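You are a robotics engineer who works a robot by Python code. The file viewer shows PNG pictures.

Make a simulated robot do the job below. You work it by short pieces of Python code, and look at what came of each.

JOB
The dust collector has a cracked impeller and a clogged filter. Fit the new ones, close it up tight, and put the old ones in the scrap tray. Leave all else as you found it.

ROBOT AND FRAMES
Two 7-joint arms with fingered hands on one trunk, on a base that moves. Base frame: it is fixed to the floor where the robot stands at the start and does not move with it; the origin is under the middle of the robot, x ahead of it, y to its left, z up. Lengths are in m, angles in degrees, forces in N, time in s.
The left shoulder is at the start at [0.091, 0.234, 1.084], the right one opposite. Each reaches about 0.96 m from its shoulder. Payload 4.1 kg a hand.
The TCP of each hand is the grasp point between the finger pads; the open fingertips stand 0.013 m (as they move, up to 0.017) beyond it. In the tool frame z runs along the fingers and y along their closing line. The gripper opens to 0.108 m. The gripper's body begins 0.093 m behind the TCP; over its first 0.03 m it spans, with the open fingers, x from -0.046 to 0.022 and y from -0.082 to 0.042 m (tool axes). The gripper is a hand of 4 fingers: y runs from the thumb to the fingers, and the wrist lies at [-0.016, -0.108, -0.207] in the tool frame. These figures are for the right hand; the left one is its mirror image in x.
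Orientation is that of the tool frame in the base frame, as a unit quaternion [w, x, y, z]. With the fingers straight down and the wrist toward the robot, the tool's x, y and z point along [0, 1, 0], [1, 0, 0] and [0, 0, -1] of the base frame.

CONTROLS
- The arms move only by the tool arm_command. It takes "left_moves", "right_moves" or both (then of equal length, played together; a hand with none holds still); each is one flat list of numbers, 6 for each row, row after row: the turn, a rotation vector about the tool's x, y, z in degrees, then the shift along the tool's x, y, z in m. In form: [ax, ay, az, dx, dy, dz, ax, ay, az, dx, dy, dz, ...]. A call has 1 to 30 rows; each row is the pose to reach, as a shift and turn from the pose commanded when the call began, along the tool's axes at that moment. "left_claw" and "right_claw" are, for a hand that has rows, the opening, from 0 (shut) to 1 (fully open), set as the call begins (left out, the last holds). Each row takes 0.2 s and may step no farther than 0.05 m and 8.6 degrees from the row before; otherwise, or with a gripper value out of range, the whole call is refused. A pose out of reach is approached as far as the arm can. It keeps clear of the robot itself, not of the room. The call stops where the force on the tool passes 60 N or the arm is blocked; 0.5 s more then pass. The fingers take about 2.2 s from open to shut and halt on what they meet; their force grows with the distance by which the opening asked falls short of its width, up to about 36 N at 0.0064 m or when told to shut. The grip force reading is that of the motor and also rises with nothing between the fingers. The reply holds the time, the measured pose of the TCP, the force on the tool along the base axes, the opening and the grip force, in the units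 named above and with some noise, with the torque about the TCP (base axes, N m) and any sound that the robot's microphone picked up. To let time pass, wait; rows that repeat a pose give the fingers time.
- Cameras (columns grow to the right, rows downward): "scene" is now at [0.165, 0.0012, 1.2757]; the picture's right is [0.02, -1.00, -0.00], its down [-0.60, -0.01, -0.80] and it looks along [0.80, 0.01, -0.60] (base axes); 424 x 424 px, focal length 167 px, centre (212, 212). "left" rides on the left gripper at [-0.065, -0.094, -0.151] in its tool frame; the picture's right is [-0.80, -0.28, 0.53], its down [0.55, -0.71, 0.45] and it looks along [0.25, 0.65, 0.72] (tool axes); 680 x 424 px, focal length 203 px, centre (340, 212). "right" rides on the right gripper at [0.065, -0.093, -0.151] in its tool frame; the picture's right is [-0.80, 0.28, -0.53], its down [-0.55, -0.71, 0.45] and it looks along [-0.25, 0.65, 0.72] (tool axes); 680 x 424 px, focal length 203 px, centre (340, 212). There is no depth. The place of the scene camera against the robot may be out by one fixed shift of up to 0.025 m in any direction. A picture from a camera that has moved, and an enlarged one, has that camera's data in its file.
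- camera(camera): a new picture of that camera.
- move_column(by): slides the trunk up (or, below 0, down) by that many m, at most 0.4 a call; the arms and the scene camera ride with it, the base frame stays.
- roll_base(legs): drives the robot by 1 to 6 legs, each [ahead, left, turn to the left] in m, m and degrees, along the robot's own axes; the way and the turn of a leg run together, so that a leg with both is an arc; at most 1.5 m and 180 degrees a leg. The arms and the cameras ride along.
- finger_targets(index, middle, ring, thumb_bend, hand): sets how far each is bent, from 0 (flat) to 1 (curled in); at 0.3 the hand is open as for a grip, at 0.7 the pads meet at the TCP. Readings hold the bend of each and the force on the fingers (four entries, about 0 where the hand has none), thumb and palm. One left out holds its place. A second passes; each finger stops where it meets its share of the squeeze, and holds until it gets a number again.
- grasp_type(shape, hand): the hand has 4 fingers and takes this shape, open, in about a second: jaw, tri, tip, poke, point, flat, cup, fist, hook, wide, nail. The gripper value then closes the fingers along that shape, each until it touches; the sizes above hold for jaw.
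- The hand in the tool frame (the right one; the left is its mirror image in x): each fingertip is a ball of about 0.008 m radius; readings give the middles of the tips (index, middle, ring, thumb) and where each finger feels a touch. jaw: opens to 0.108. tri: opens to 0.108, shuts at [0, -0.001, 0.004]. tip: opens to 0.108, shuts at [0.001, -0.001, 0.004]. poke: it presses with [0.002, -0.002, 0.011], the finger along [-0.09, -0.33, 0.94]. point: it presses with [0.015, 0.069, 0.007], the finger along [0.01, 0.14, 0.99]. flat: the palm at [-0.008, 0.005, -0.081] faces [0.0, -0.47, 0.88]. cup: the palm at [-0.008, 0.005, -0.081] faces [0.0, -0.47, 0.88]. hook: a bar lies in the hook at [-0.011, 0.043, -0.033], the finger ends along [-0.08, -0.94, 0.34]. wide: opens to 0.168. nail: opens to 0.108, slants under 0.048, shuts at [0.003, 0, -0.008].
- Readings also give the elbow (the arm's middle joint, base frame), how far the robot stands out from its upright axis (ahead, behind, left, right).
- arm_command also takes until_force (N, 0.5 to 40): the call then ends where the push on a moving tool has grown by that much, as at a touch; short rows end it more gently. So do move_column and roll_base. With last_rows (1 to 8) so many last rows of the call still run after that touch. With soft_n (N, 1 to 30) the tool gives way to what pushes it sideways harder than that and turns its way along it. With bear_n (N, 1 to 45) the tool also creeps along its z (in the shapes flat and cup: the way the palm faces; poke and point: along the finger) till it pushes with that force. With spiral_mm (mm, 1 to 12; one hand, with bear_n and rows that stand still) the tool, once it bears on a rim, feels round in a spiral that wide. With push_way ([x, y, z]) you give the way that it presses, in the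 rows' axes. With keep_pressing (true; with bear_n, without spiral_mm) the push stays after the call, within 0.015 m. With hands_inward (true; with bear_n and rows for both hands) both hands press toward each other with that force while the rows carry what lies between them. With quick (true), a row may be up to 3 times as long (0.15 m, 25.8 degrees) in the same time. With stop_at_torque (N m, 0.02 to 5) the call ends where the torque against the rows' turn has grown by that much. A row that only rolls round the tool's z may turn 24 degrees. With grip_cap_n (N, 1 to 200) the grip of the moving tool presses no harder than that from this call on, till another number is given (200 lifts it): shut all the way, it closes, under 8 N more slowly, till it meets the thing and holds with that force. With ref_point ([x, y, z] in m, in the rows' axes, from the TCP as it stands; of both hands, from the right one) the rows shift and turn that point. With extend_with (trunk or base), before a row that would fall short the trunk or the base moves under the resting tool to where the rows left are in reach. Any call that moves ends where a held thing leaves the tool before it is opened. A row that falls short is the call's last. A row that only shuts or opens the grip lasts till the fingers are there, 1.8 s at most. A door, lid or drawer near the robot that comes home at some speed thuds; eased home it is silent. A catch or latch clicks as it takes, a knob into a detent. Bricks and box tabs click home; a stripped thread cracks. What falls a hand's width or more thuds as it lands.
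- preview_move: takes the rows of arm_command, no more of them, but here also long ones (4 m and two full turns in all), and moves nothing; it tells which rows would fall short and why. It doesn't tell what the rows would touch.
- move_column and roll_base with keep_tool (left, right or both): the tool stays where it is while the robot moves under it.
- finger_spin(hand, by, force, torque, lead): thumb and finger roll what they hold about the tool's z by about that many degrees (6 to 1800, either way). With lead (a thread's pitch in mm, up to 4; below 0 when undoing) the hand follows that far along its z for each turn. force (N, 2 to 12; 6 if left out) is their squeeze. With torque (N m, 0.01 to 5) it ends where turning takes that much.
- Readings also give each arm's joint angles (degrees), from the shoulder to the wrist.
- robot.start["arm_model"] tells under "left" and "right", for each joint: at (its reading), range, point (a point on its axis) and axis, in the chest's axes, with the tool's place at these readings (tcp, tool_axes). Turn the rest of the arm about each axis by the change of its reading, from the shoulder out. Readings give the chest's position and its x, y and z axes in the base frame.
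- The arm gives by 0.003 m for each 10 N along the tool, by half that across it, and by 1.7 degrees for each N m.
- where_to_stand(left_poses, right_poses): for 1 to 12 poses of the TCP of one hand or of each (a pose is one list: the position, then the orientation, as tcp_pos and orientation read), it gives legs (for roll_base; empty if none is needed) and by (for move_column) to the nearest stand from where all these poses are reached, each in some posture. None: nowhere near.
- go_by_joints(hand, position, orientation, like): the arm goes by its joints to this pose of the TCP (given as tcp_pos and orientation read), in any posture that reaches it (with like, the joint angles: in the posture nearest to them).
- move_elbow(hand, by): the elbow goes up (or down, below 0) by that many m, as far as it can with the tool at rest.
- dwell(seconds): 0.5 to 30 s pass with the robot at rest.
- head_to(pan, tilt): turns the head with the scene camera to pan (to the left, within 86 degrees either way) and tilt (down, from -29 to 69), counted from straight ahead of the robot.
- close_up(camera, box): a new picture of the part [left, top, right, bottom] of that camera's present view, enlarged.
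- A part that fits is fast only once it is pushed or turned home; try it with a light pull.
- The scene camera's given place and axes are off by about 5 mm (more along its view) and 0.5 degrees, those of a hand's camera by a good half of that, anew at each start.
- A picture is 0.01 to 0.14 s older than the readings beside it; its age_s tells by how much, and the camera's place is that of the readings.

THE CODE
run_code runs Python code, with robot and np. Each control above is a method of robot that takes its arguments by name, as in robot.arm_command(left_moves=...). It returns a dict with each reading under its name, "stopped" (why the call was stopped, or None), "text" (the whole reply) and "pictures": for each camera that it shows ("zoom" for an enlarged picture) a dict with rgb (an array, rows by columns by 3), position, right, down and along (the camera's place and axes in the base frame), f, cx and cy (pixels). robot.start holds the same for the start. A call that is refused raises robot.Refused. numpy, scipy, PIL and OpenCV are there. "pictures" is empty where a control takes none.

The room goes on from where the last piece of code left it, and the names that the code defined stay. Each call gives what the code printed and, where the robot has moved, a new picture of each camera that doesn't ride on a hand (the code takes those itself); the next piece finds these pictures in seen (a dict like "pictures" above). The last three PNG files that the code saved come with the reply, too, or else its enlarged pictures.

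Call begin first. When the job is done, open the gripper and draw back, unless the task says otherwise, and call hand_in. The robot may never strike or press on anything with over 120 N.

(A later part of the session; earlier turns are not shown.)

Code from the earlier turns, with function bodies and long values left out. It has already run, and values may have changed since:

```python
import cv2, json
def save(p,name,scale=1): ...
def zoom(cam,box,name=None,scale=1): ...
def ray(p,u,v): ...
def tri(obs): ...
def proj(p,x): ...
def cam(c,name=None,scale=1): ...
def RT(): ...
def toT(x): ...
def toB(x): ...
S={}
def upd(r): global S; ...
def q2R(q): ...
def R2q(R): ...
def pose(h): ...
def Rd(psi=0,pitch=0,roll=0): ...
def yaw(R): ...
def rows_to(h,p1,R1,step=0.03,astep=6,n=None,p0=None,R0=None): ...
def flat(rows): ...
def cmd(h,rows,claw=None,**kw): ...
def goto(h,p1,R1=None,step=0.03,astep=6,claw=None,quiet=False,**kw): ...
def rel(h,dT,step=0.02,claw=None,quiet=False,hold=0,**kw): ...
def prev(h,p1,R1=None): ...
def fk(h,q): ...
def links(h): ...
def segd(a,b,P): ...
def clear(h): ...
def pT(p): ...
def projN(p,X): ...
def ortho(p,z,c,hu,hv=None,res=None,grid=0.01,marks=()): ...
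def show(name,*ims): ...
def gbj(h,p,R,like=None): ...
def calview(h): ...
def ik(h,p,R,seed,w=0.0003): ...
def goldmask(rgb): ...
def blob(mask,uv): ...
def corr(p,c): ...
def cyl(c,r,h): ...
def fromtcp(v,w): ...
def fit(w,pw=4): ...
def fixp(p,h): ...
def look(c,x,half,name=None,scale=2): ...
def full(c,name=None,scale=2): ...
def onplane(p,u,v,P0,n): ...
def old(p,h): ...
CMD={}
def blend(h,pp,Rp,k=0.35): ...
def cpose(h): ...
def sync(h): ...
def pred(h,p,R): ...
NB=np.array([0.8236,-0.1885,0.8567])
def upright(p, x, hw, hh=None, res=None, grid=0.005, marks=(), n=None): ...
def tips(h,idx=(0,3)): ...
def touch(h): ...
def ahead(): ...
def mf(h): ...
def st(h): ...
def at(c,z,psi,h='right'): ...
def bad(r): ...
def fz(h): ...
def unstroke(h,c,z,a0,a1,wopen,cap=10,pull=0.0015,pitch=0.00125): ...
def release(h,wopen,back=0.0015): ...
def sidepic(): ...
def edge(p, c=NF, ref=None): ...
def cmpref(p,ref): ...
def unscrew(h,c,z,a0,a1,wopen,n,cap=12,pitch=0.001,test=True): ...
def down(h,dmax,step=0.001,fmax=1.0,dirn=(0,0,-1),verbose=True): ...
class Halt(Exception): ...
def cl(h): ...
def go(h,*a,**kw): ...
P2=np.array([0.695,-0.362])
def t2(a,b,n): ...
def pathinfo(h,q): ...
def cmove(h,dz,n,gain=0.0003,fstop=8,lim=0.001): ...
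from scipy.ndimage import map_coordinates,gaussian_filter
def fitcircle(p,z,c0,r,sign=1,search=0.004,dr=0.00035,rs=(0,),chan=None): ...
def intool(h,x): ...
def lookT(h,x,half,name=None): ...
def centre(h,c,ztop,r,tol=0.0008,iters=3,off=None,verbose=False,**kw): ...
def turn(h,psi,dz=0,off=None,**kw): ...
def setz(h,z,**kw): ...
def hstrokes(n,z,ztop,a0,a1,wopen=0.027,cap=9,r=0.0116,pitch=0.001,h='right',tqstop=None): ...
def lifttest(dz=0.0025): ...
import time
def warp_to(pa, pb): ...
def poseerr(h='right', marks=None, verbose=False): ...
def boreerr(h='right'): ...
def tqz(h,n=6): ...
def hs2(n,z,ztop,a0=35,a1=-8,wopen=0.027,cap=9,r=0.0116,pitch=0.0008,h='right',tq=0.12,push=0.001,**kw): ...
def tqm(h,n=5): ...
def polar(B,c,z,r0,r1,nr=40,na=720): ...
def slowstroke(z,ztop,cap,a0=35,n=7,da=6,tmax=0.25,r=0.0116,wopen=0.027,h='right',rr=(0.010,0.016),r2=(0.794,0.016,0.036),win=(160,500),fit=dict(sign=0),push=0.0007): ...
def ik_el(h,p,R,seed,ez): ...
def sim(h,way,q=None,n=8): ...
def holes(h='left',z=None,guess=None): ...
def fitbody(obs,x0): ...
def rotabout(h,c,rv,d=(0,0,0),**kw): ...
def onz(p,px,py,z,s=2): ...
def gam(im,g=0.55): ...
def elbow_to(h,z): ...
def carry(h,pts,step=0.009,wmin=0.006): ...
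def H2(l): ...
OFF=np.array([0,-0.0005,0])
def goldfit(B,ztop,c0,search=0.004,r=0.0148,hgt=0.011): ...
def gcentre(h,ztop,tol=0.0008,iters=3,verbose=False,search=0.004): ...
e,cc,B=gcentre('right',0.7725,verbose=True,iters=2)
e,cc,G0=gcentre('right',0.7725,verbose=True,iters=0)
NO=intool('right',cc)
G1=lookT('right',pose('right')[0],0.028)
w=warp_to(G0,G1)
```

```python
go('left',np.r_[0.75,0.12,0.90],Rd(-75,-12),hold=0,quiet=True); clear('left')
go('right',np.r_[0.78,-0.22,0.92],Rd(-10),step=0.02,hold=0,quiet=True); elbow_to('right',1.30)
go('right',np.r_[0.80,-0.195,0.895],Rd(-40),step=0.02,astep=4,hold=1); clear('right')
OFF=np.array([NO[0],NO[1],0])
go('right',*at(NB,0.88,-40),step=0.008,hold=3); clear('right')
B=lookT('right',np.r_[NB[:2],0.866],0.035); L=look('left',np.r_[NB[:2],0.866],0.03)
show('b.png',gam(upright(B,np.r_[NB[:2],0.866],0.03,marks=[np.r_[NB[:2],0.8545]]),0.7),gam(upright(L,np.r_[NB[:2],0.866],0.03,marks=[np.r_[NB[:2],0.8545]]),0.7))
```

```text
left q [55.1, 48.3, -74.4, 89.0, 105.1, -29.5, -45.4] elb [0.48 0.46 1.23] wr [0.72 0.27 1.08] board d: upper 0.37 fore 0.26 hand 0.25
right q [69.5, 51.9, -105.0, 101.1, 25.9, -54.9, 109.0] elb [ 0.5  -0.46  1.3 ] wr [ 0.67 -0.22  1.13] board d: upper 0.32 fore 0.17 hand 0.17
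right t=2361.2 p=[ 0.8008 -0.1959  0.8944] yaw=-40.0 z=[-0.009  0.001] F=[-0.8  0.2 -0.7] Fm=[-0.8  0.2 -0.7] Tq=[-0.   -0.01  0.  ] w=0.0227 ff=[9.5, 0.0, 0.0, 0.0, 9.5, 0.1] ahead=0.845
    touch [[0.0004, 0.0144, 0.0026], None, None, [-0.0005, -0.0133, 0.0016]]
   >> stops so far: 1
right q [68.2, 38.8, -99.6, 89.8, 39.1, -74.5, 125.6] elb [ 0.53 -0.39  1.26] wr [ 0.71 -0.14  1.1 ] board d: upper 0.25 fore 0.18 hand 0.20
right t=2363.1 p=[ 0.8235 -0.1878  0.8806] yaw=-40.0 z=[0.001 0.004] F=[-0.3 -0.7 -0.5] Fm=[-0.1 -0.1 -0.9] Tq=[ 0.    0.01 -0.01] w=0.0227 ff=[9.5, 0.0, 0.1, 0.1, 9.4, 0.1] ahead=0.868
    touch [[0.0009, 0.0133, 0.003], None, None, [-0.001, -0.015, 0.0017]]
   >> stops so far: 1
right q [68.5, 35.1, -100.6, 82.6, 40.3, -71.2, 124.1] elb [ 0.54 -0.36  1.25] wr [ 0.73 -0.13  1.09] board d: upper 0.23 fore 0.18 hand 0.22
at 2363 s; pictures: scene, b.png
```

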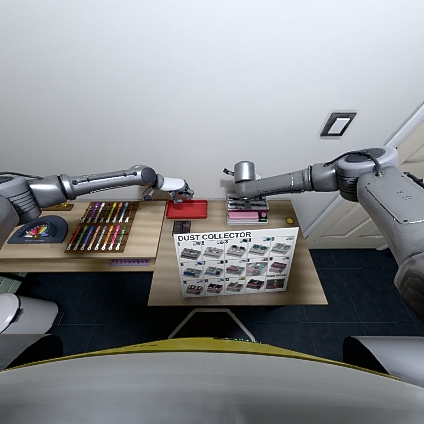

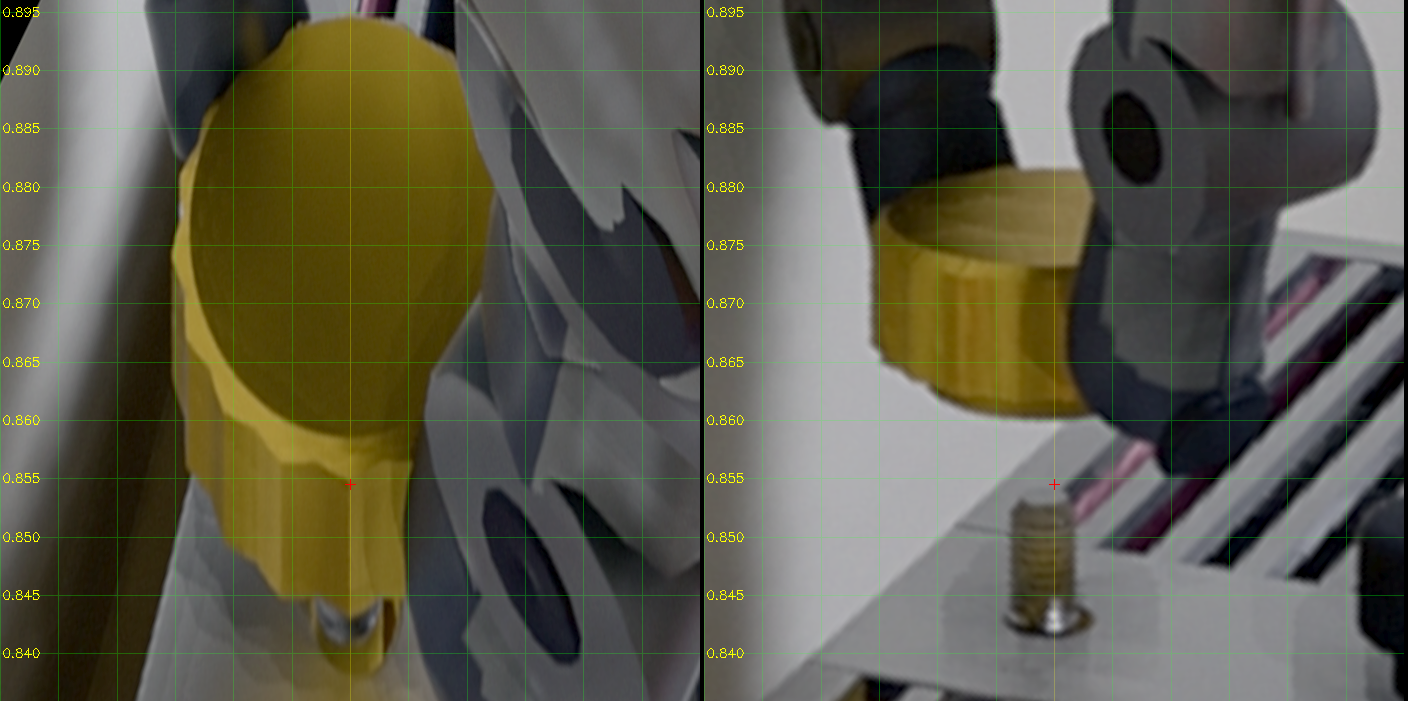

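```python
go('right',d=[0,0,0.02],step=0.008,hold=3,k=0,quiet=True)
P,R=pose('right'); B=lookT('right',np.r_[NB[:2],0.875],0.035)
cs,rs_,ss=fitcircle(B,0.8545,NB,0.002,sign=0,search=0.003); 
cn_,sc=goldfit(B,P[2]-0.0008,P); print('stud',cs,ss,'nut',cn_,sc,intool('right',cn_),P)
show('b.png',gam(ortho(B,0.8545,NB,0.015,marks=[np.r_[cs[:2],0.002]]),0.7),gam(ortho(B,cn_[2],cn_,0.02,marks=[np.r_[cn_[:2],0.0135]]),0.7))
```

```text
stud [ 0.8242 -0.1872  0.8545] 4.375394 nut [ 0.8248 -0.1873  0.8974] 0.18040165868965355 [ 0.0002 -0.0008  0.0008] [ 0.8253 -0.1879  0.8982]
at 2365 s; pictures: scene, b.png
```

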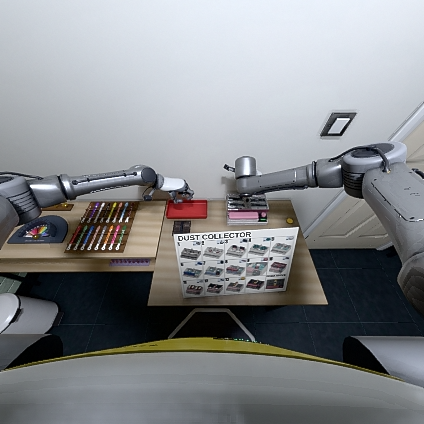

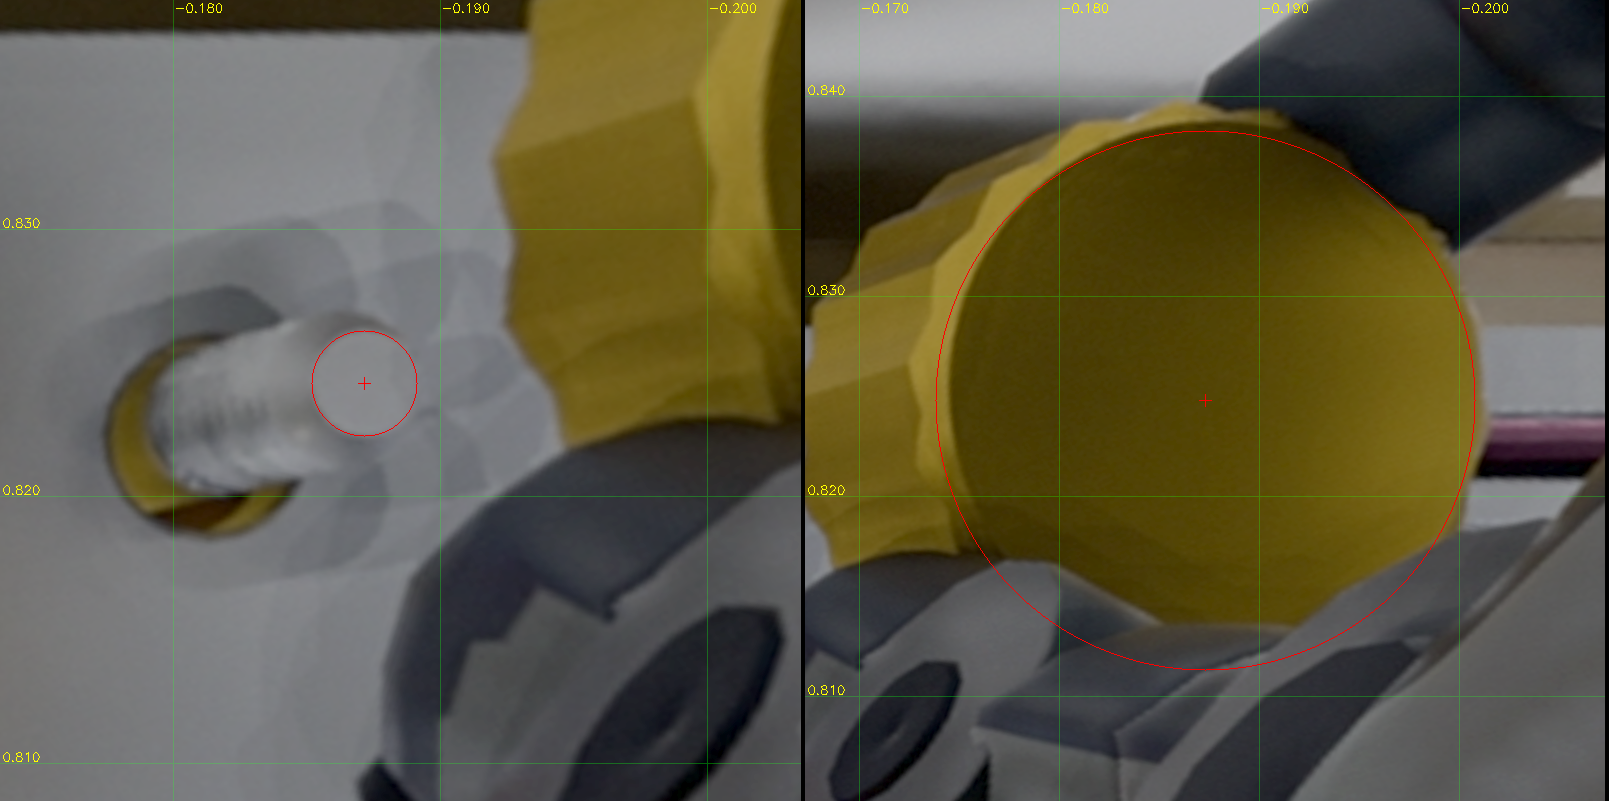

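```python
go('right',d=[-0.0008,0.0009,-0.026],step=0.008,hold=3,k=0)
L0=look('left',np.r_[NB[:2],0.86],0.02)
hit=down('right',0.013,step=0.001,fmax=1.2)
L=look('left',np.r_[NB[:2],0.86],0.02)
show('b.png',gam(upright(L0,np.r_[NB[:2],0.856],0.022),0.7),gam(upright(L,np.r_[NB[:2],0.856],0.022),0.7))
```

```text
right t=2366.7 p=[ 0.8234 -0.188   0.8727] yaw=-40.0 z=[0.001 0.004] F=[-0.1  0.2 -0.9] Fm=[-0.3 -0.4 -0.9] Tq=[0.02 0.   0.01] w=0.0227 ff=[9.4, 0.1, 0.0, 0.1, 9.4, 0.0] ahead=0.868
    touch [[0.0008, 0.0134, 0.0032], None, None, [-0.0008, -0.014, 0.0023]]
   >> stops so far: 1
down [(0.8663, 0.7), (0.8661, 0.3), (0.866, 0.1), (0.8647, 1.1), (0.864, 0.5), (0.862, 0.1), (0.8619, 0.2), (0.8616, 2.0)] cmd [ 0.8231 -0.1879  0.8622] hit True
right t=2381.2 p=[ 0.8236 -0.1878  0.8616] yaw=-40.0 z=[0.001 0.003] F=[-0.1 -3.   2. ] Fm=[ 0.2 -3.   1.4] Tq=[-0.04 -0.06 -0.01] w=0.0227 ff=[10.2, 0.0, 0.0, 0.0, 8.4, 0.1] ahead=0.869
    touch [[0.0012, 0.0139, 0.0038], None, None, [-0.0012, -0.0129, 0.0019]]
   >> stops so far: 1
at 2381 s; pictures: scene, b.png
```

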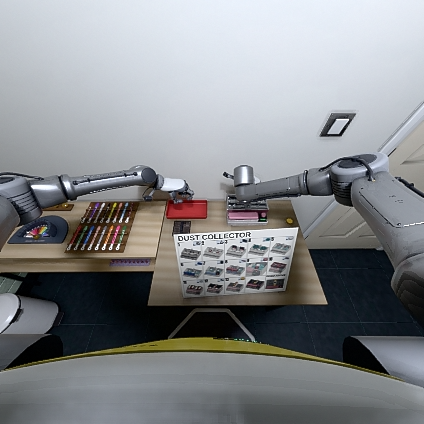

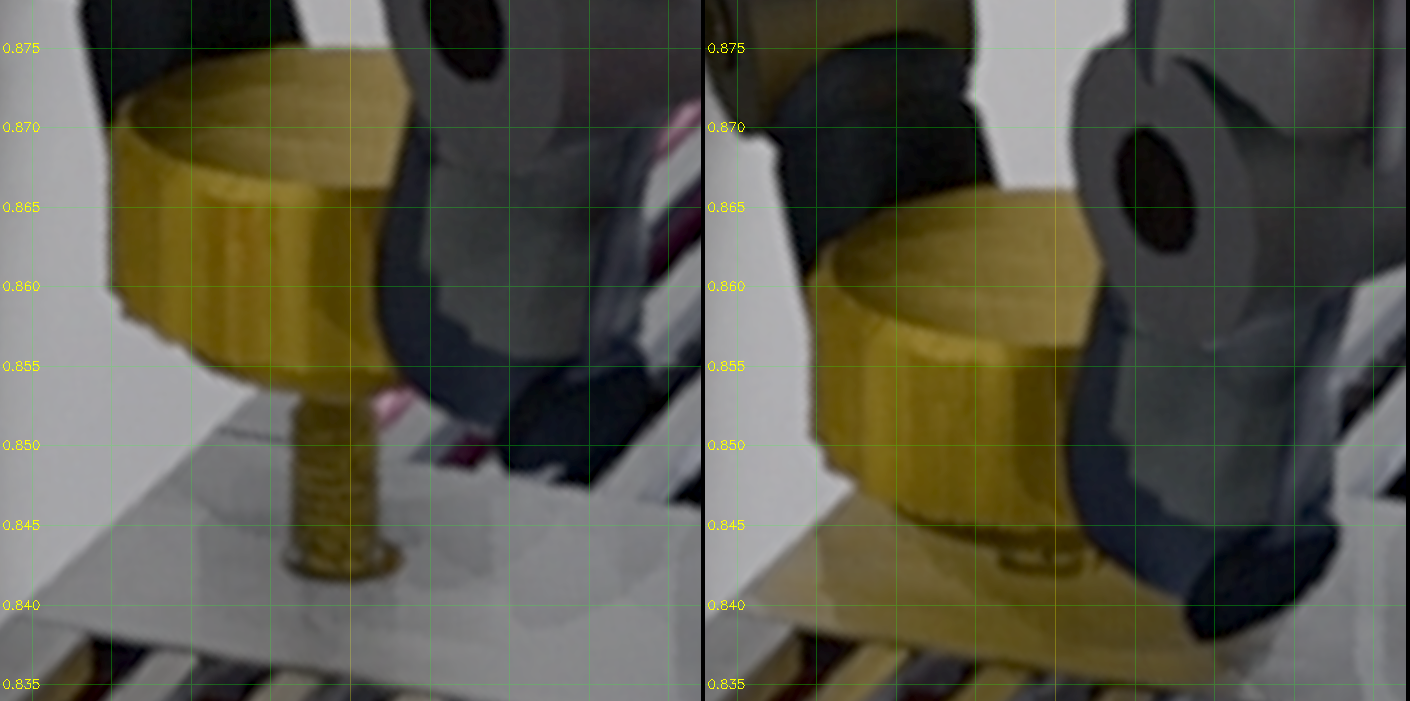

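```python
go('right',d=[0,-0.001,-0.0003],hold=3,k=0)
turn('right',-57,dz=-0.0001,astep=4,hold=1); st('right')
turn('right',-73,dz=-0.0001,astep=4,hold=3); st('right'); clear('right')
LG=[look('left',np.r_[NB[:2],0.855],0.02)]
go('right',claw=0.038/0.108,hold=2,k=0)
turn('right',-50,astep=6,hold=1); print(ahead())
turn('right',-40,astep=6,hold=1); print(ahead())
e,cc,B=gcentre('right',0.8618,verbose=True,iters=0); st('right')
LG.append(look('left',np.r_[NB[:2],0.855],0.02))
show('b.png',*[gam(upright(l,np.r_[NB[:2],0.856],0.022),0.7) for l in LG[-2:]])
show('c.png',gam(ortho(B,0.8618,cc,0.025,marks=[np.r_[cc[:2],0.0135]]),0.7))
```

```text
right t=2382.5 p=[ 0.8234 -0.188   0.8615] yaw=-40.0 z=[0.003 0.003] F=[ 0.7 -2.2  2. ] Fm=[ 0.9 -2.7  2.2] Tq=[-0.05 -0.05  0.01] w=0.0227 ff=[10.4, 0.1, 0.0, 0.0, 8.2, 0.0] ahead=0.868
    touch [[0.001, 0.0139, 0.0043], None, None, [-0.0011, -0.0129, 0.0017]]
   >> stops so far: 1
right t=2384.2 p=[ 0.8239 -0.1881  0.8636] yaw=-57.0 z=[0.002 0.   ] F=[2.8 0.4 2.9] Fm=[2.8 0.4 2.9] Tq=[-0.05 -0.03  0.03] w=0.0232 ff=[10.2, 0.1, 0.0, 0.0, 8.8, 0.0] ahead=0.865
    touch [[0.0006, 0.0141, 0.0033], None, None, [-0.0006, -0.0131, 0.0021]]
   >> stops so far: 1
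right t=2386.1 p=[ 0.8239 -0.1881  0.8634] yaw=-73.1 z=[ 0.002 -0.002] F=[2.1 0.2 2.6] Fm=[ 2.4 -0.2  2.9] Tq=[-0.01 -0.03  0.04] w=0.0235 ff=[10.0, 0.0, 0.0, 0.1, 9.6, 0.0] ahead=0.870
    touch [[0.0012, 0.0125, 0.0037], None, None, [-0.0014, -0.0145, 0.0026]]
   >> stops so far: 1
right q [66.2, 23.7, -93.4, 64.9, 52.6, -86.7, 139.3] elb [ 0.54 -0.29  1.22] wr [ 0.77 -0.09  1.07] board d: upper 0.19 fore 0.17 hand 0.26
right t=2389.1 p=[ 0.8239 -0.1886  0.8636] yaw=-73.1 z=[ 0.    -0.002] F=[ 0.2  0.7 -0.7] Fm=[ 0.3 -0.1  0.2] Tq=[ 0.02 -0.04  0.01] w=0.0397 ff=[0.0, 0.1, 0.1, 0.0, 0.0, 0.0] ahead=0.870
   >> stops so far: 1
0.8662627592591083
0.8702627592591083
gc [ 0.8234 -0.187   0.8618] [1.5 0.8] 0.23
right t=2391.2 p=[ 0.8224 -0.1886  0.8599] yaw=-40.3 z=[-0.003 -0.003] F=[ 0.2  0.  -0.5] Fm=[ 0.2  0.  -0.5] Tq=[ 0.02 -0.01  0.02] w=0.0397 ff=[0.0, 0.0, 0.0, 0.0, 0.1, 0.0] ahead=0.870
   >> stops so far: 1
at 2391 s; pictures: scene, b.png, c.png
```

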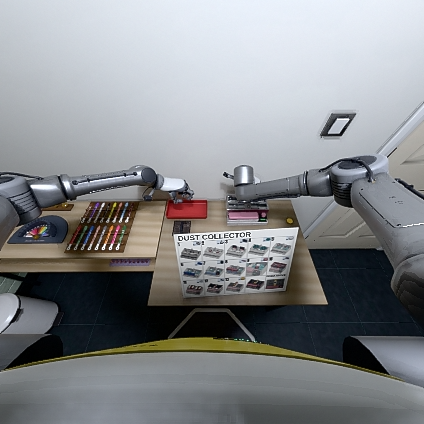

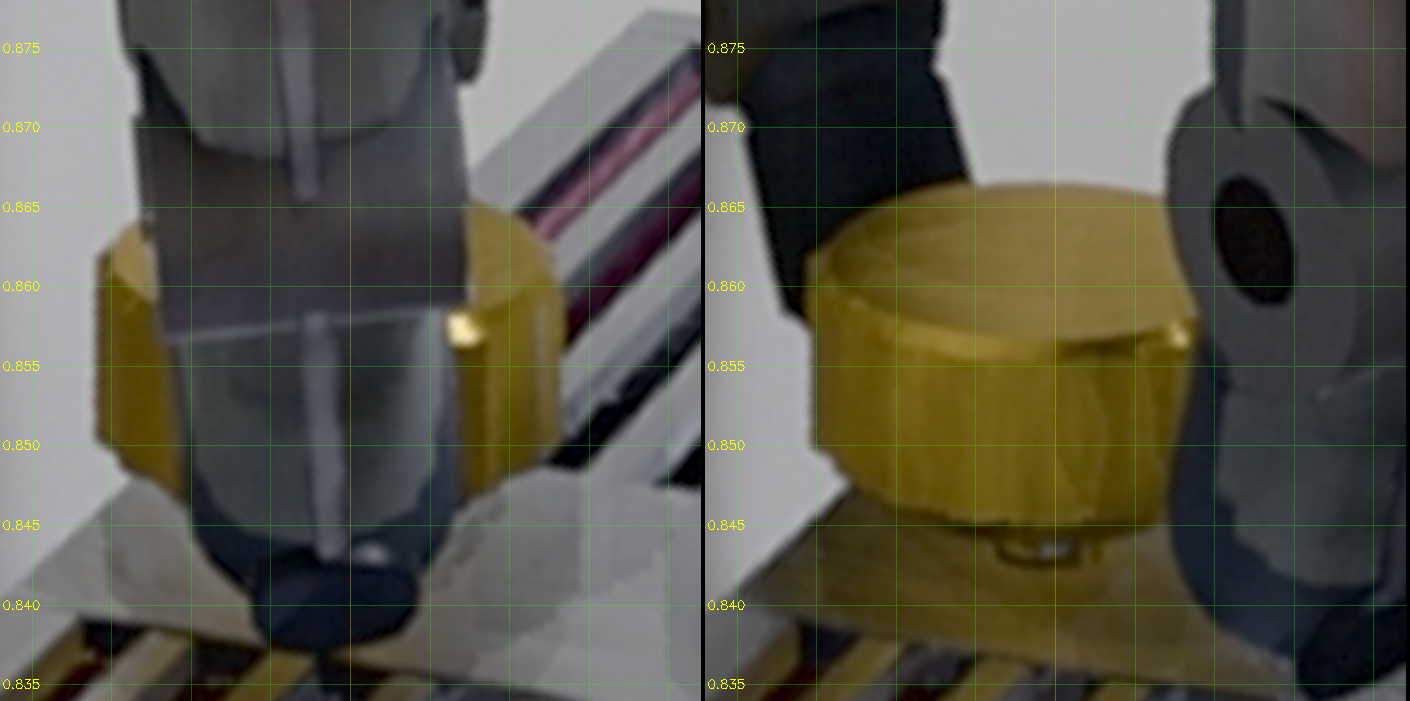

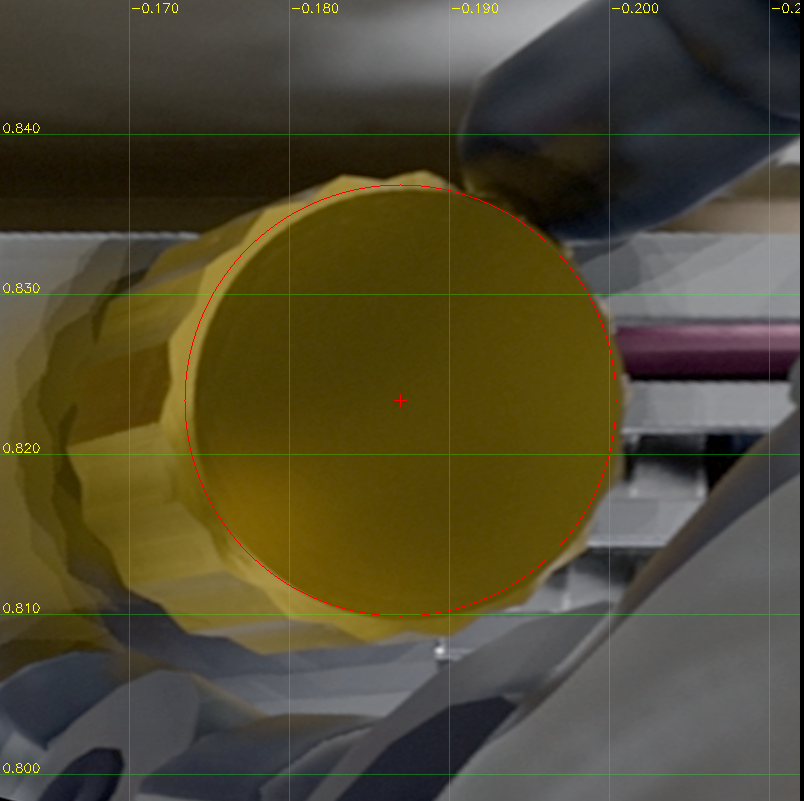

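```python
OFF=np.array([0,-0.0005,0])
def gstrokes(n,z,ztop,a0,a1,wopen=0.038,cap=11,pitch=0.001,h='right',tq=0.12,push=0.0005,zmin=0.8600,amax=0.877,emin=None,eto=None):
    done=0
    for i in range(n):
        go(h,claw=wopen/0.108,hold=1,k=0,quiet=True)
        rr=turn(h,a0,dz=setz(h,max(z,zmin)),astep=8,hold=2); ffo=S[h+'_finger forces']; ah=ahead()
        if bad(rr) or ah>amax: st(h); return 'bad',z,ztop,done
        if emin and fk(h,S[h+'_joint angles'])[0][3][2]<emin:
            c_=cpose(h); elbow_to(h,eto); CMD[h]=c_
        e0,cc0,B=gcentre(h,ztop,tol=0.0013,iters=1,search=0.003)
        if np.linalg.norm(e0)>0.0025: print('not centred',e0); return 'off',z,ztop,done
        go(h,claw=0,hold=1,grip_cap_n=cap,k=0,quiet=True); ff0=S[h+'_finger forces']
        dz=-pitch*abs(a1-a0)/360*0.88; y0=yaw(pose(h)[1])
        rr=turn(h,a1,dz=dz-push,astep=5,hold=3,stop_at_torque=tq); z+=dz; ztop+=dz; y1=yaw(pose(h)[1]); done+=abs(y1-y0); ff=S[h+'_finger forces']
        print('z %.4f'%pose(h)[0][2],'y %.0f'%y1,'open',max(ffo),'c0',cc0[:2],'e0',(e0*1000).round(1),'F',mf(h).round(1),'tq %.2f'%toT(S[h+'_torque'])[2],'ff',ff0[0],ff0[4],'->',ff[0],ff[4],'w',S[h+'_grip_width'],'ah %.3f %.3f'%(ah,ahead()),'cl %.2f'%cl(h))
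        if rr['stopped']: return 'stopped: '+str(rr['stopped']),z,ztop,done
        if bad(rr) or ff[4]<1.5 or ahead()>amax: return 'slip',z,ztop,done
    return 'more',z,ztop,done
def gview(N,a):
    go('right',claw=0.038/0.108,hold=1,k=0,quiet=True); turn('right',a,astep=8,hold=1)
    LG.append(look('left',np.r_[N[:2],0.855],0.02))
    show('b.png',*[gam(upright(l,np.r_[N[:2],0.854],0.022),0.7) for l in LG[-2:]])
t0=time.time()
res=gstrokes(12,0.863,0.8618,-34,-73,push=0.0008); tot=33+res[3]; print(res,tot,time.time()-t0)
gview(NB,-40)
```

```text
z 0.8616 y -73 open 0.1 c0 [ 0.8251 -0.1877] e0 [0.4 1. ] F [ 2.1 -1.3  0.7] tq 0.05 ff 10.9 9.4 -> 11.7 9.8 w 0.0225 ah 0.874 0.869 cl 0.17
z 0.8616 y -73 open 0.1 c0 [ 0.8245 -0.1872] e0 [-0.  1.] F [-1.7  0.5  0.5] tq 0.05 ff 9.7 9.8 -> 9.1 10.8 w 0.0217 ah 0.872 0.870 cl 0.17
z 0.8627 y -73 open 0.1 c0 [ 0.8242 -0.1874] e0 [-0.2  0.6] F [ 0.7 -1.6  0.3] tq 0.03 ff 9.3 9.0 -> 10.3 9.2 w 0.0233 ah 0.874 0.871 cl 0.17
z 0.8606 y -73 open 0.1 c0 [ 0.8238 -0.1874] e0 [-0.   0.7] F [-1.5  0.3  0.1] tq 0.03 ff 9.5 9.2 -> 8.2 9.7 w 0.024 ah 0.873 0.871 cl 0.17
z 0.8613 y -73 open 0.1 c0 [ 0.8245 -0.1882] e0 [ 0.3 -0. ] F [-2.3 -1.4  0.4] tq 0.03 ff 5.7 4.8 -> 10.4 9.8 w 0.0228 ah 0.873 0.870 cl 0.17
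z 0.8600 y -73 open 0.1 c0 [ 0.8247 -0.1896] e0 [-0.6 -0.5] F [-1.2 -2.2  1.8] tq 0.01 ff 9.7 9.4 -> 10.3 8.8 w 0.0239 ah 0.875 0.870 cl 0.17
z 0.8614 y -73 open 0.1 c0 [ 0.8257 -0.1885] e0 [-0.6 -0.3] F [0.3 1.  0.2] tq 0.03 ff 9.0 10.7 -> 10.5 11.1 w 0.0216 ah 0.875 0.869 cl 0.17
z 0.8600 y -73 open 0.1 c0 [ 0.8252 -0.189 ] e0 [0.5 0.5] F [-4.1 -2.5  0.2] tq -0.01 ff 8.0 7.9 -> 9.7 9.6 w 0.0243 ah 0.874 0.871 cl 0.17
z 0.8613 y -73 open 0.1 c0 [ 0.8245 -0.1897] e0 [0.8 0.5] F [-2.7 -2.2 -0.2] tq -0.01 ff 5.2 6.7 -> 8.9 9.0 w 0.025 ah 0.873 0.870 cl 0.17
z 0.8603 y -73 open 0.1 c0 [ 0.8243 -0.1882] e0 [-0.2  0.6] F [ 0.7 -2.   2.2] tq 0.07 ff 9.5 9.1 -> 10.9 9.1 w 0.0244 ah 0.874 0.870 cl 0.16
z 0.8609 y -73 open 0.0 c0 [ 0.8249 -0.1898] e0 [0.2 0.3] F [-5.  -1.2  0.6] tq 0.01 ff 7.5 7.4 -> 9.7 10.2 w 0.0232 ah 0.874 0.870 cl 0.17
z 0.8610 y -73 open 0.1 c0 [ 0.8245 -0.1887] e0 [ 0.3 -0.5] F [ 0.6 -1.7  0.8] tq -0.01 ff 10.0 9.5 -> 11.3 9.7 w 0.0223 ah 0.874 0.870 cl 0.16
('more', 0.861856, 0.860656, np.float64(466.57006060071006)) 499.57006060071006 209.88848066329956
at 2488 s; pictures: scene, b.png
```

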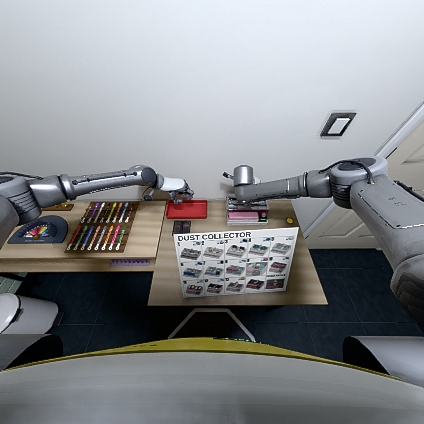

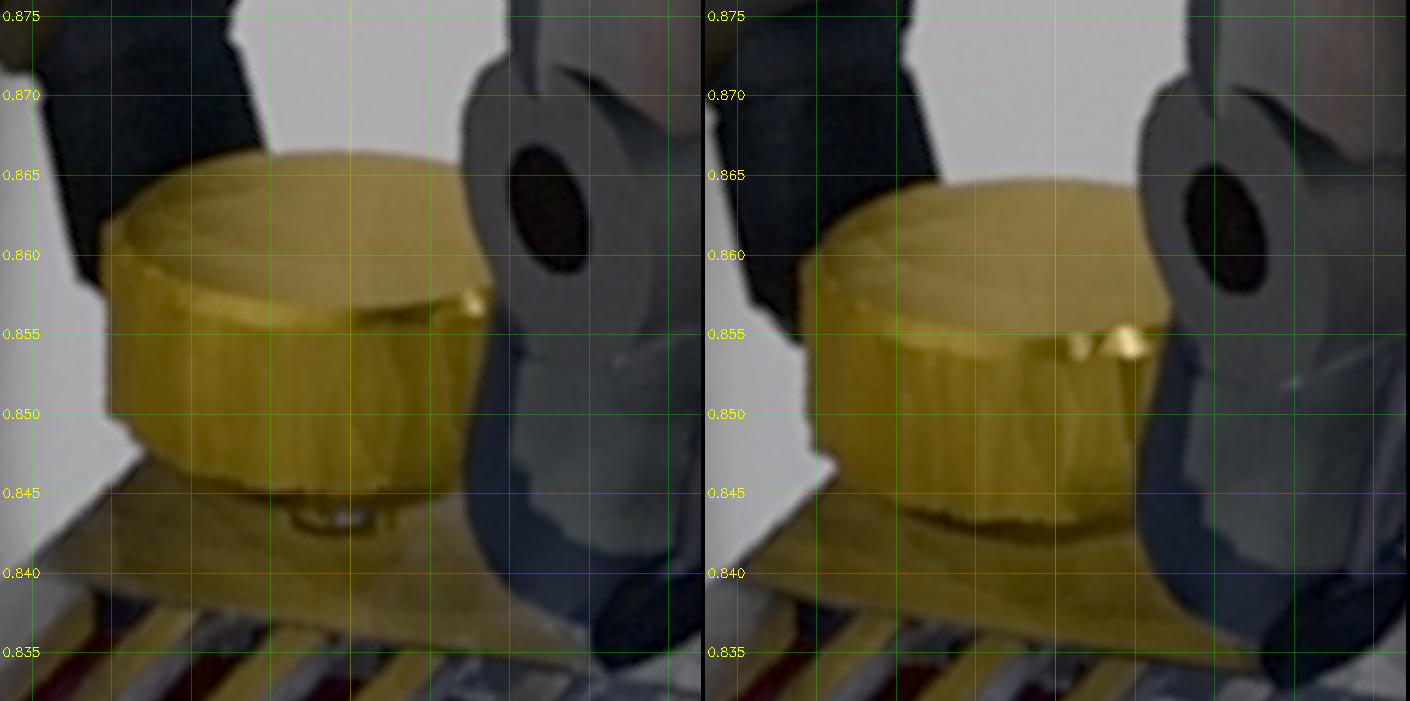

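```python
res=gstrokes(15,0.8614,0.8603,-34,-73,push=0.0003,emin=1.19,eto=1.25); tot+=res[3]; print(res,tot)
gview(NB,-40)
```

```text
z 0.8604 y -73 open 0.1 c0 [ 0.8254 -0.1883] e0 [-0.5 -0.6] F [ 1.7 -2.5 -0.1] tq 0.06 ff 10.4 9.2 -> 12.7 8.4 w 0.0223 ah 0.875 0.871 cl 0.16
z 0.8601 y -73 open 0.1 c0 [ 0.8244 -0.1873] e0 [ 0.1 -0. ] F [-1.2 -1.5 -0. ] tq 0.00 ff 9.4 8.9 -> 10.0 9.2 w 0.0223 ah 0.873 0.871 cl 0.16
z 0.8596 y -73 open 0.1 c0 [ 0.8254 -0.1881] e0 [-0.5 -0.8] F [ 1.5 -1.9 -0. ] tq -0.01 ff 11.6 10.1 -> 11.6 9.2 w 0.0212 ah 0.874 0.870 cl 0.16
z 0.8596 y -73 open 0.1 c0 [ 0.8242 -0.1878] e0 [-0.5  0.2] F [ 1.1 -2.1  0.9] tq 0.04 ff 8.9 7.5 -> 12.7 9.0 w 0.0213 ah 0.874 0.870 cl 0.16
z 0.8595 y -73 open 0.0 c0 [ 0.8244 -0.1867] e0 [ 0.4 -0.9] F [ 0.3 -1.6 -0. ] tq 0.02 ff 9.6 8.9 -> 9.7 8.5 w 0.0253 ah 0.874 0.871 cl 0.17
z 0.8607 y -73 open 0.1 c0 [ 0.8244 -0.1902] e0 [-0.2 -1. ] F [-0.4 -1.9  0.6] tq 0.01 ff 4.6 4.4 -> 10.2 8.4 w 0.0251 ah 0.875 0.872 cl 0.16
z 0.8591 y -73 open 0.1 c0 [ 0.8239 -0.1899] e0 [ 0.6 -1.1] F [-1.9  0.  -0.2] tq 0.04 ff 8.4 9.2 -> 8.1 8.8 w 0.0278 ah 0.874 0.870 cl 0.16
z 0.8602 y -73 open 0.1 c0 [ 0.8242 -0.188 ] e0 [-0.3 -0.8] F [ 1.9 -1.6  0.1] tq 0.04 ff 9.1 8.9 -> 10.5 8.2 w 0.0257 ah 0.875 0.870 cl 0.17
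z 0.8589 y -73 open 0.1 c0 [ 0.8242 -0.189 ] e0 [ 0.1 -0.2] F [-1.3 -2.1  0. ] tq 0.00 ff 9.8 9.5 -> 13.1 9.6 w 0.0228 ah 0.874 0.871 cl 0.16
z 0.8588 y -73 open 0.3 c0 [ 0.8252 -0.188 ] e0 [0.4 0.6] F [-0.4 -1.7  0.6] tq 0.07 ff 10.5 10.9 -> 15.5 10.5 w 0.0223 ah 0.873 0.870 cl 0.16
z 0.8602 y -73 open 0.1 c0 [ 0.8236 -0.1886] e0 [-0.3  0.2] F [ 1.4 -2.1  2.6] tq 0.08 ff 10.3 10.5 -> 18.2 10.3 w 0.0203 ah 0.874 0.870 cl 0.16
z 0.8582 y -73 open 0.7 c0 [ 0.8255 -0.1898] e0 [ 0.2 -0.2] F [-2.3 -1.9  3. ] tq 0.09 ff 10.1 10.6 -> 14.5 9.6 w 0.0234 ah 0.874 0.870 cl 0.16
z 0.8592 y -73 open 0.4 c0 [ 0.8245 -0.1876] e0 [-0.1 -0.3] F [-1.8 -2.   0.3] tq 0.06 ff 9.6 9.4 -> 14.7 9.1 w 0.0229 ah 0.874 0.871 cl 0.16
z 0.8601 y -73 open 0.1 c0 [ 0.8246 -0.1869] e0 [0.8 0.9] F [-1.4 -1.4  0.9] tq 0.03 ff 10.8 9.1 -> 13.1 10.1 w 0.0221 ah 0.873 0.870 cl 0.16
z 0.8596 y -73 open 0.0 c0 [ 0.8249 -0.1886] e0 [0.9 0.3] F [ 0.5 -1.7  0.4] tq 0.05 ff 10.6 11.5 -> 16.2 10.6 w 0.0228 ah 0.873 0.870 cl 0.16
('more', 0.85997, 0.8588699999999999, np.float64(582.7014375311726)) 1082.2714981318827
at 2612 s; pictures: scene, b.png
```

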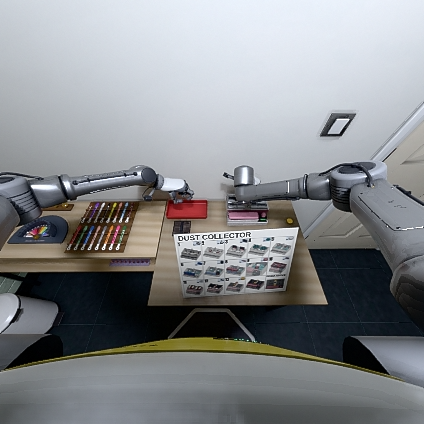

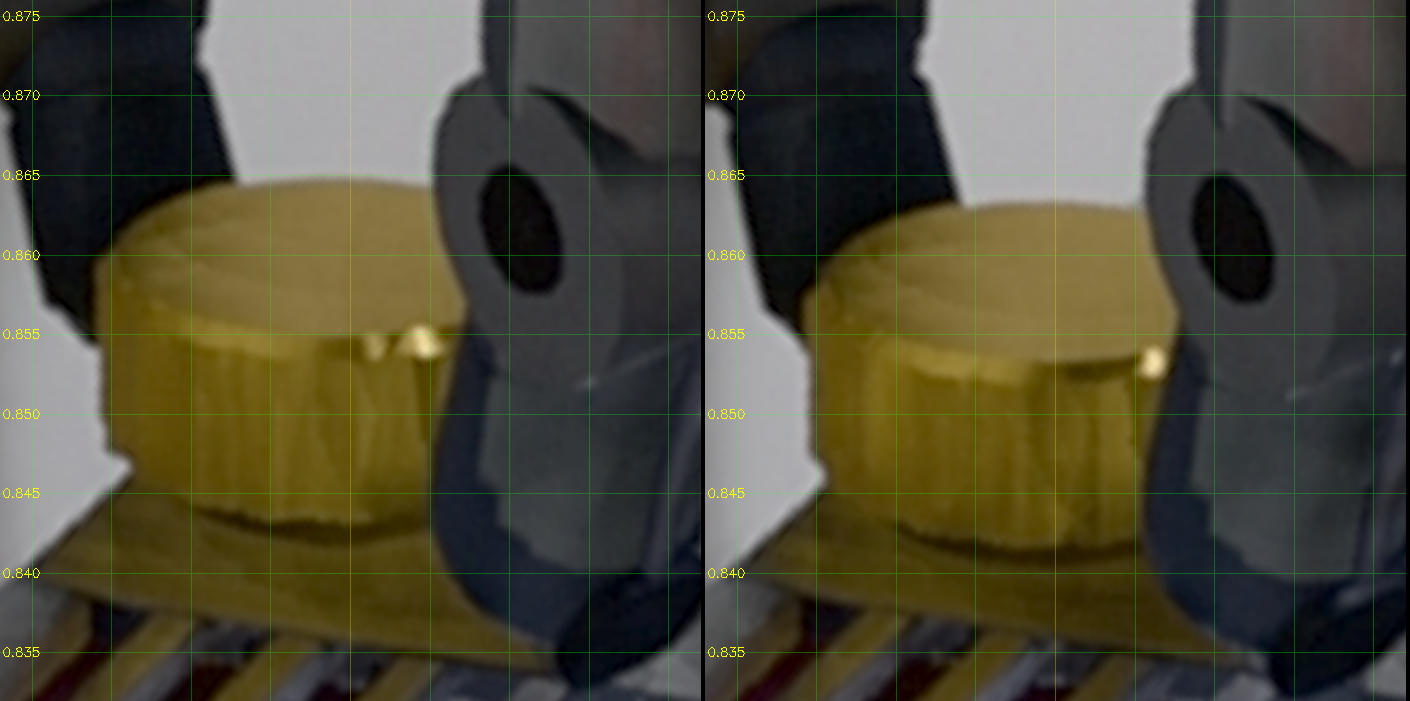

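```python
res=gstrokes(15,0.8608,0.8588,-34,-73,push=0.0,zmin=0.8608,emin=1.19,eto=1.25); tot+=res[3]; print(res,tot)
gview(NB,-40)
```

```text
z 0.8593 y -73 open 0.1 c0 [ 0.8242 -0.1867] e0 [-0.   0.5] F [ 0.7 -0.5  0.8] tq 0.02 ff 10.6 12.4 -> 13.2 12.7 w 0.0224 ah 0.874 0.870 cl 0.16
z 0.8599 y -73 open 0.0 c0 [ 0.8243 -0.188 ] e0 [-0.8  0.7] F [ 0.3 -1.4  0.5] tq 0.00 ff 9.3 9.3 -> 5.4 3.6 w 0.0245 ah 0.874 0.870 cl 0.16
z 0.8596 y -73 open 0.1 c0 [ 0.8249 -0.1891] e0 [-0.6 -0.4] F [ 0.1 -2.  -0. ] tq 0.01 ff 9.3 9.0 -> 10.4 8.8 w 0.024 ah 0.875 0.871 cl 0.16
z 0.8594 y -73 open 0.1 c0 [ 0.8245 -0.1892] e0 [-1.1  0.4] F [-0.7 -1.4  0.8] tq 0.05 ff 10.7 10.8 -> 11.0 10.0 w 0.023 ah 0.874 0.870 cl 0.16
z 0.8599 y -73 open 0.1 c0 [ 0.8233 -0.1884] e0 [0.1 0.9] F [-3.7 -1.   0.1] tq 0.02 ff 9.2 9.7 -> 9.9 10.0 w 0.0224 ah 0.874 0.870 cl 0.16
z 0.8592 y -73 open 0.1 c0 [ 0.8241 -0.1872] e0 [-0.7  1.2] F [-2.2 -1.5 -0.3] tq 0.02 ff 9.8 10.6 -> 12.5 10.3 w 0.0218 ah 0.873 0.870 cl 0.16
z 0.8588 y -73 open 0.1 c0 [ 0.8239 -0.1881] e0 [ 0.1 -0.5] F [-0.1 -1.1 -0.3] tq 0.02 ff 11.0 10.3 -> 11.4 11.1 w 0.0222 ah 0.874 0.871 cl 0.16
z 0.8610 y -73 open 0.1 c0 [ 0.8237 -0.1891] e0 [ 0.  -0.3] F [ 0.3 -1.1  0. ] tq -0.03 ff 9.7 9.2 -> 10.9 9.2 w 0.0248 ah 0.874 0.871 cl 0.16
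z 0.8587 y -73 open 0.0 c0 [ 0.8251 -0.189 ] e0 [-1.2  0.3] F [ 3.  -1.6  0.8] tq 0.05 ff 10.0 9.2 -> 14.6 8.9 w 0.0252 ah 0.875 0.871 cl 0.16
z 0.8607 y -73 open 0.1 c0 [ 0.8235 -0.1871] e0 [-0.4 -0.1] F [ 1.7 -2.   0.2] tq 0.03 ff 9.8 8.8 -> 10.5 8.4 w 0.0242 ah 0.874 0.871 cl 0.16
z 0.8605 y -73 open 0.1 c0 [ 0.8252 -0.1884] e0 [0.8 0.4] F [-1.3 -1.4  0.1] tq 0.05 ff 10.3 9.2 -> 10.6 9.2 w 0.0237 ah 0.874 0.871 cl 0.16
right t=2711.3 p=[ 0.8246 -0.1874  0.8589] yaw=-70.2 z=[-0.     0.002] F=[ 0.3 -1.   0.2] Fm=[ 0.3 -1.   0.2] Tq=[-0.01  0.01  0.08] w=0.0221 ff=[11.3, 0.1, 0.1, 0.0, 8.9, 0.0] ahead=0.865
    touch [[-0.0003, 0.014, 0.004], None, None, [-0.0001, -0.0137, 0.0016]]
   >> stops so far: 1
   >> stopped in row 8 (right hand): the torque grew by the amount asked; the commanded pose is now the measured one
z 0.8589 y -70 open 0.1 c0 [ 0.8246 -0.1876] e0 [0.5 0.1] F [ 0.3 -1.   0.2] tq 0.08 ff 9.4 9.0 -> 11.3 8.9 w 0.0221 ah 0.874 0.865 cl 0.16
('stopped: stopped in row 8 (right hand): the torque grew by the amount asked; the commanded pose is now the measured one', 0.859656, 0.857656, np.float64(463.439519331175)) 1545.7110174630577
at 2714 s; pictures: scene, b.png
```

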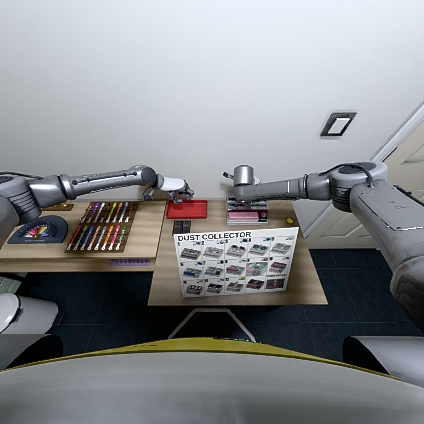

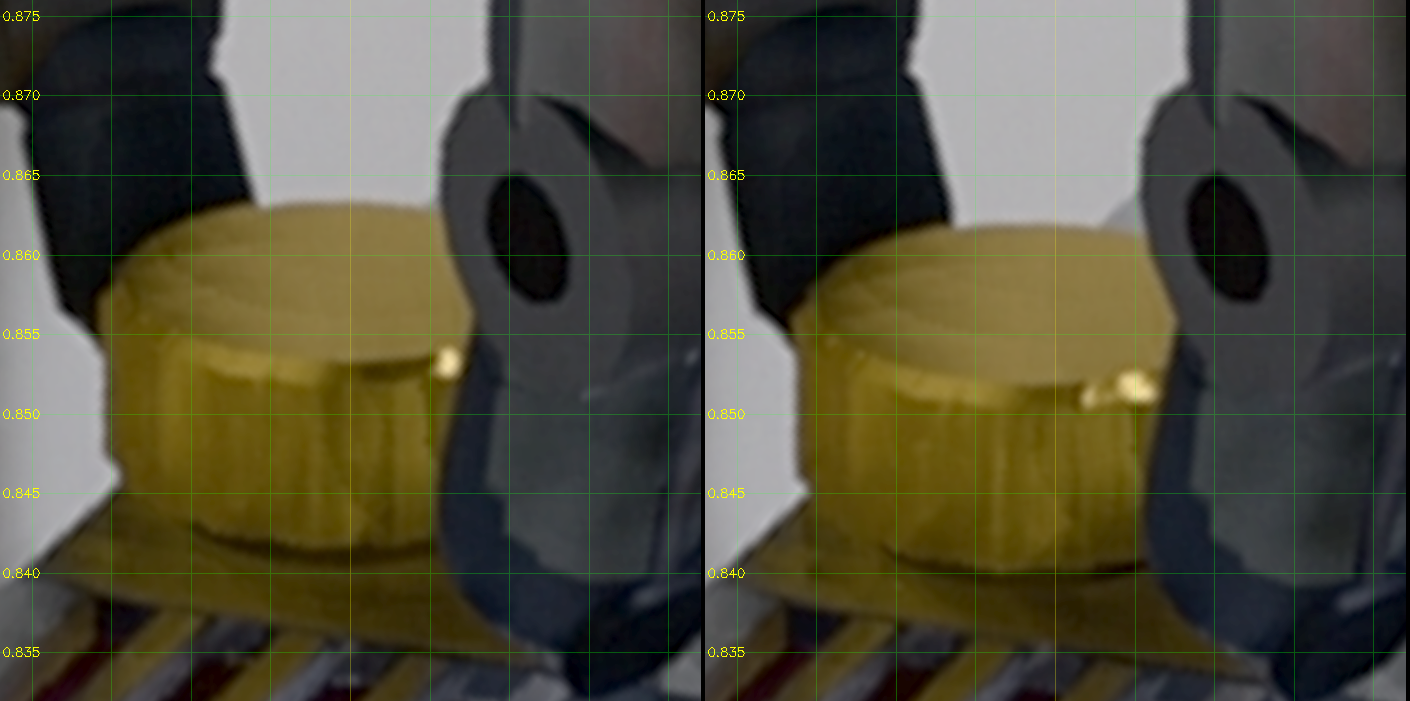

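```python
def gslow(z,ztop,cap,a0,n=7,da=6,tmax=0.28,h='right',win=(60,340),wopen=0.038):
    go(h,claw=wopen/0.108,hold=2,k=0,quiet=True)
    turn(h,a0,dz=setz(h,z),astep=8,hold=2)
    e0,cc0,B=gcentre(h,ztop,tol=0.001,iters=2,search=0.003)
    sp=lambda B,c: polar(B,c,ztop-0.001,0.012,0.022,50)
    strips=[sp(B,cc0)]
    t0=tqm(h); print('t0 %.3f'%t0,'open',S[h+'_finger forces'],pose(h)[0])
    go(h,claw=0,hold=2,grip_cap_n=cap,k=0,quiet=True)
    for i in range(n):
        r=turn(h,a0-da*i,astep=3,hold=2); snd=[l for l in r['text'].split('\n') if 'sound' in l.lower() or 'heard' in l.lower()]
        t=tqm(h); e1,cc,B=gcentre(h,ztop,iters=0,search=0.003)
        strips.append(sp(B,cc))
        print(a0-da*i,'tq %.3f'%(t-t0),(e1*1000).round(1),cc[:2],mf(h).round(1),S[h+'_finger forces'],snd)
        if t-t0>tmax or np.linalg.norm(e1)>0.004 or S[h+'_finger forces'][4]<2: break
    go(h,claw=wopen/0.108,hold=2,k=0,quiet=True)
    e1,cc,B=gcentre(h,ztop,iters=0,search=0.003); strips.append(sp(B,cc))
    im=np.vstack([np.pad(np.roll(s,-win[0],1)[:,:win[1]-win[0]],((0,3),(0,0),(0,0)),constant_values=255) for s in strips])
    im=cv2.resize(im,None,fx=4,fy=1.6,interpolation=cv2.INTER_CUBIC); show('b.png',gam(im,0.7))
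gslow(0.8603,0.8575,18,-35)
```

```text
t0 0.004 open [0.0, 0.0, 0.0, 0.0, 0.1, 0.1] [ 0.824  -0.1892  0.8612]
-35 tq 0.042 [1.  0.7] [ 0.8248 -0.188 ] [-1.4 -1.9  0.1] [16.1, 0.2, 0.1, 0.0, 16.5, 0.1] []
-41 tq 0.102 [-0.2 -0.3] [ 0.8235 -0.1874] [-0.1 -0.8 -0.1] [18.9, 0.0, 0.0, 0.0, 17.9, 0.1] []
-47 tq 0.064 [0.3 0.5] [ 0.8237 -0.187 ] [-1.7 -2.2 -0.1] [16.2, 0.0, 0.0, 0.1, 17.0, 0.0] []
-53 tq 0.126 [-0.4 -0. ] [ 0.8239 -0.188 ] [-0.5 -1.7 -0.5] [16.0, 0.1, 0.0, 0.0, 15.6, 0.0] []
-59 tq 0.152 [0.2 0.2] [ 0.8239 -0.1877] [ 2.9 -1.3 -0.2] [17.9, 0.1, 0.1, 0.0, 15.4, 0.0] []
-65 tq 0.176 [ 0.1 -0.6] [ 0.8241 -0.189 ] [-0.4 -2.  -0.4] [18.3, 0.1, 0.1, 0.1, 16.3, 0.1] []
-71 tq 0.134 [ 0.5 -0.5] [ 0.8242 -0.1876] [ 0.9 -1.4 -0.2] [19.3, 0.0, 0.0, 0.1, 16.9, 0.1] []
at 2744 s; pictures: scene, b.png
```

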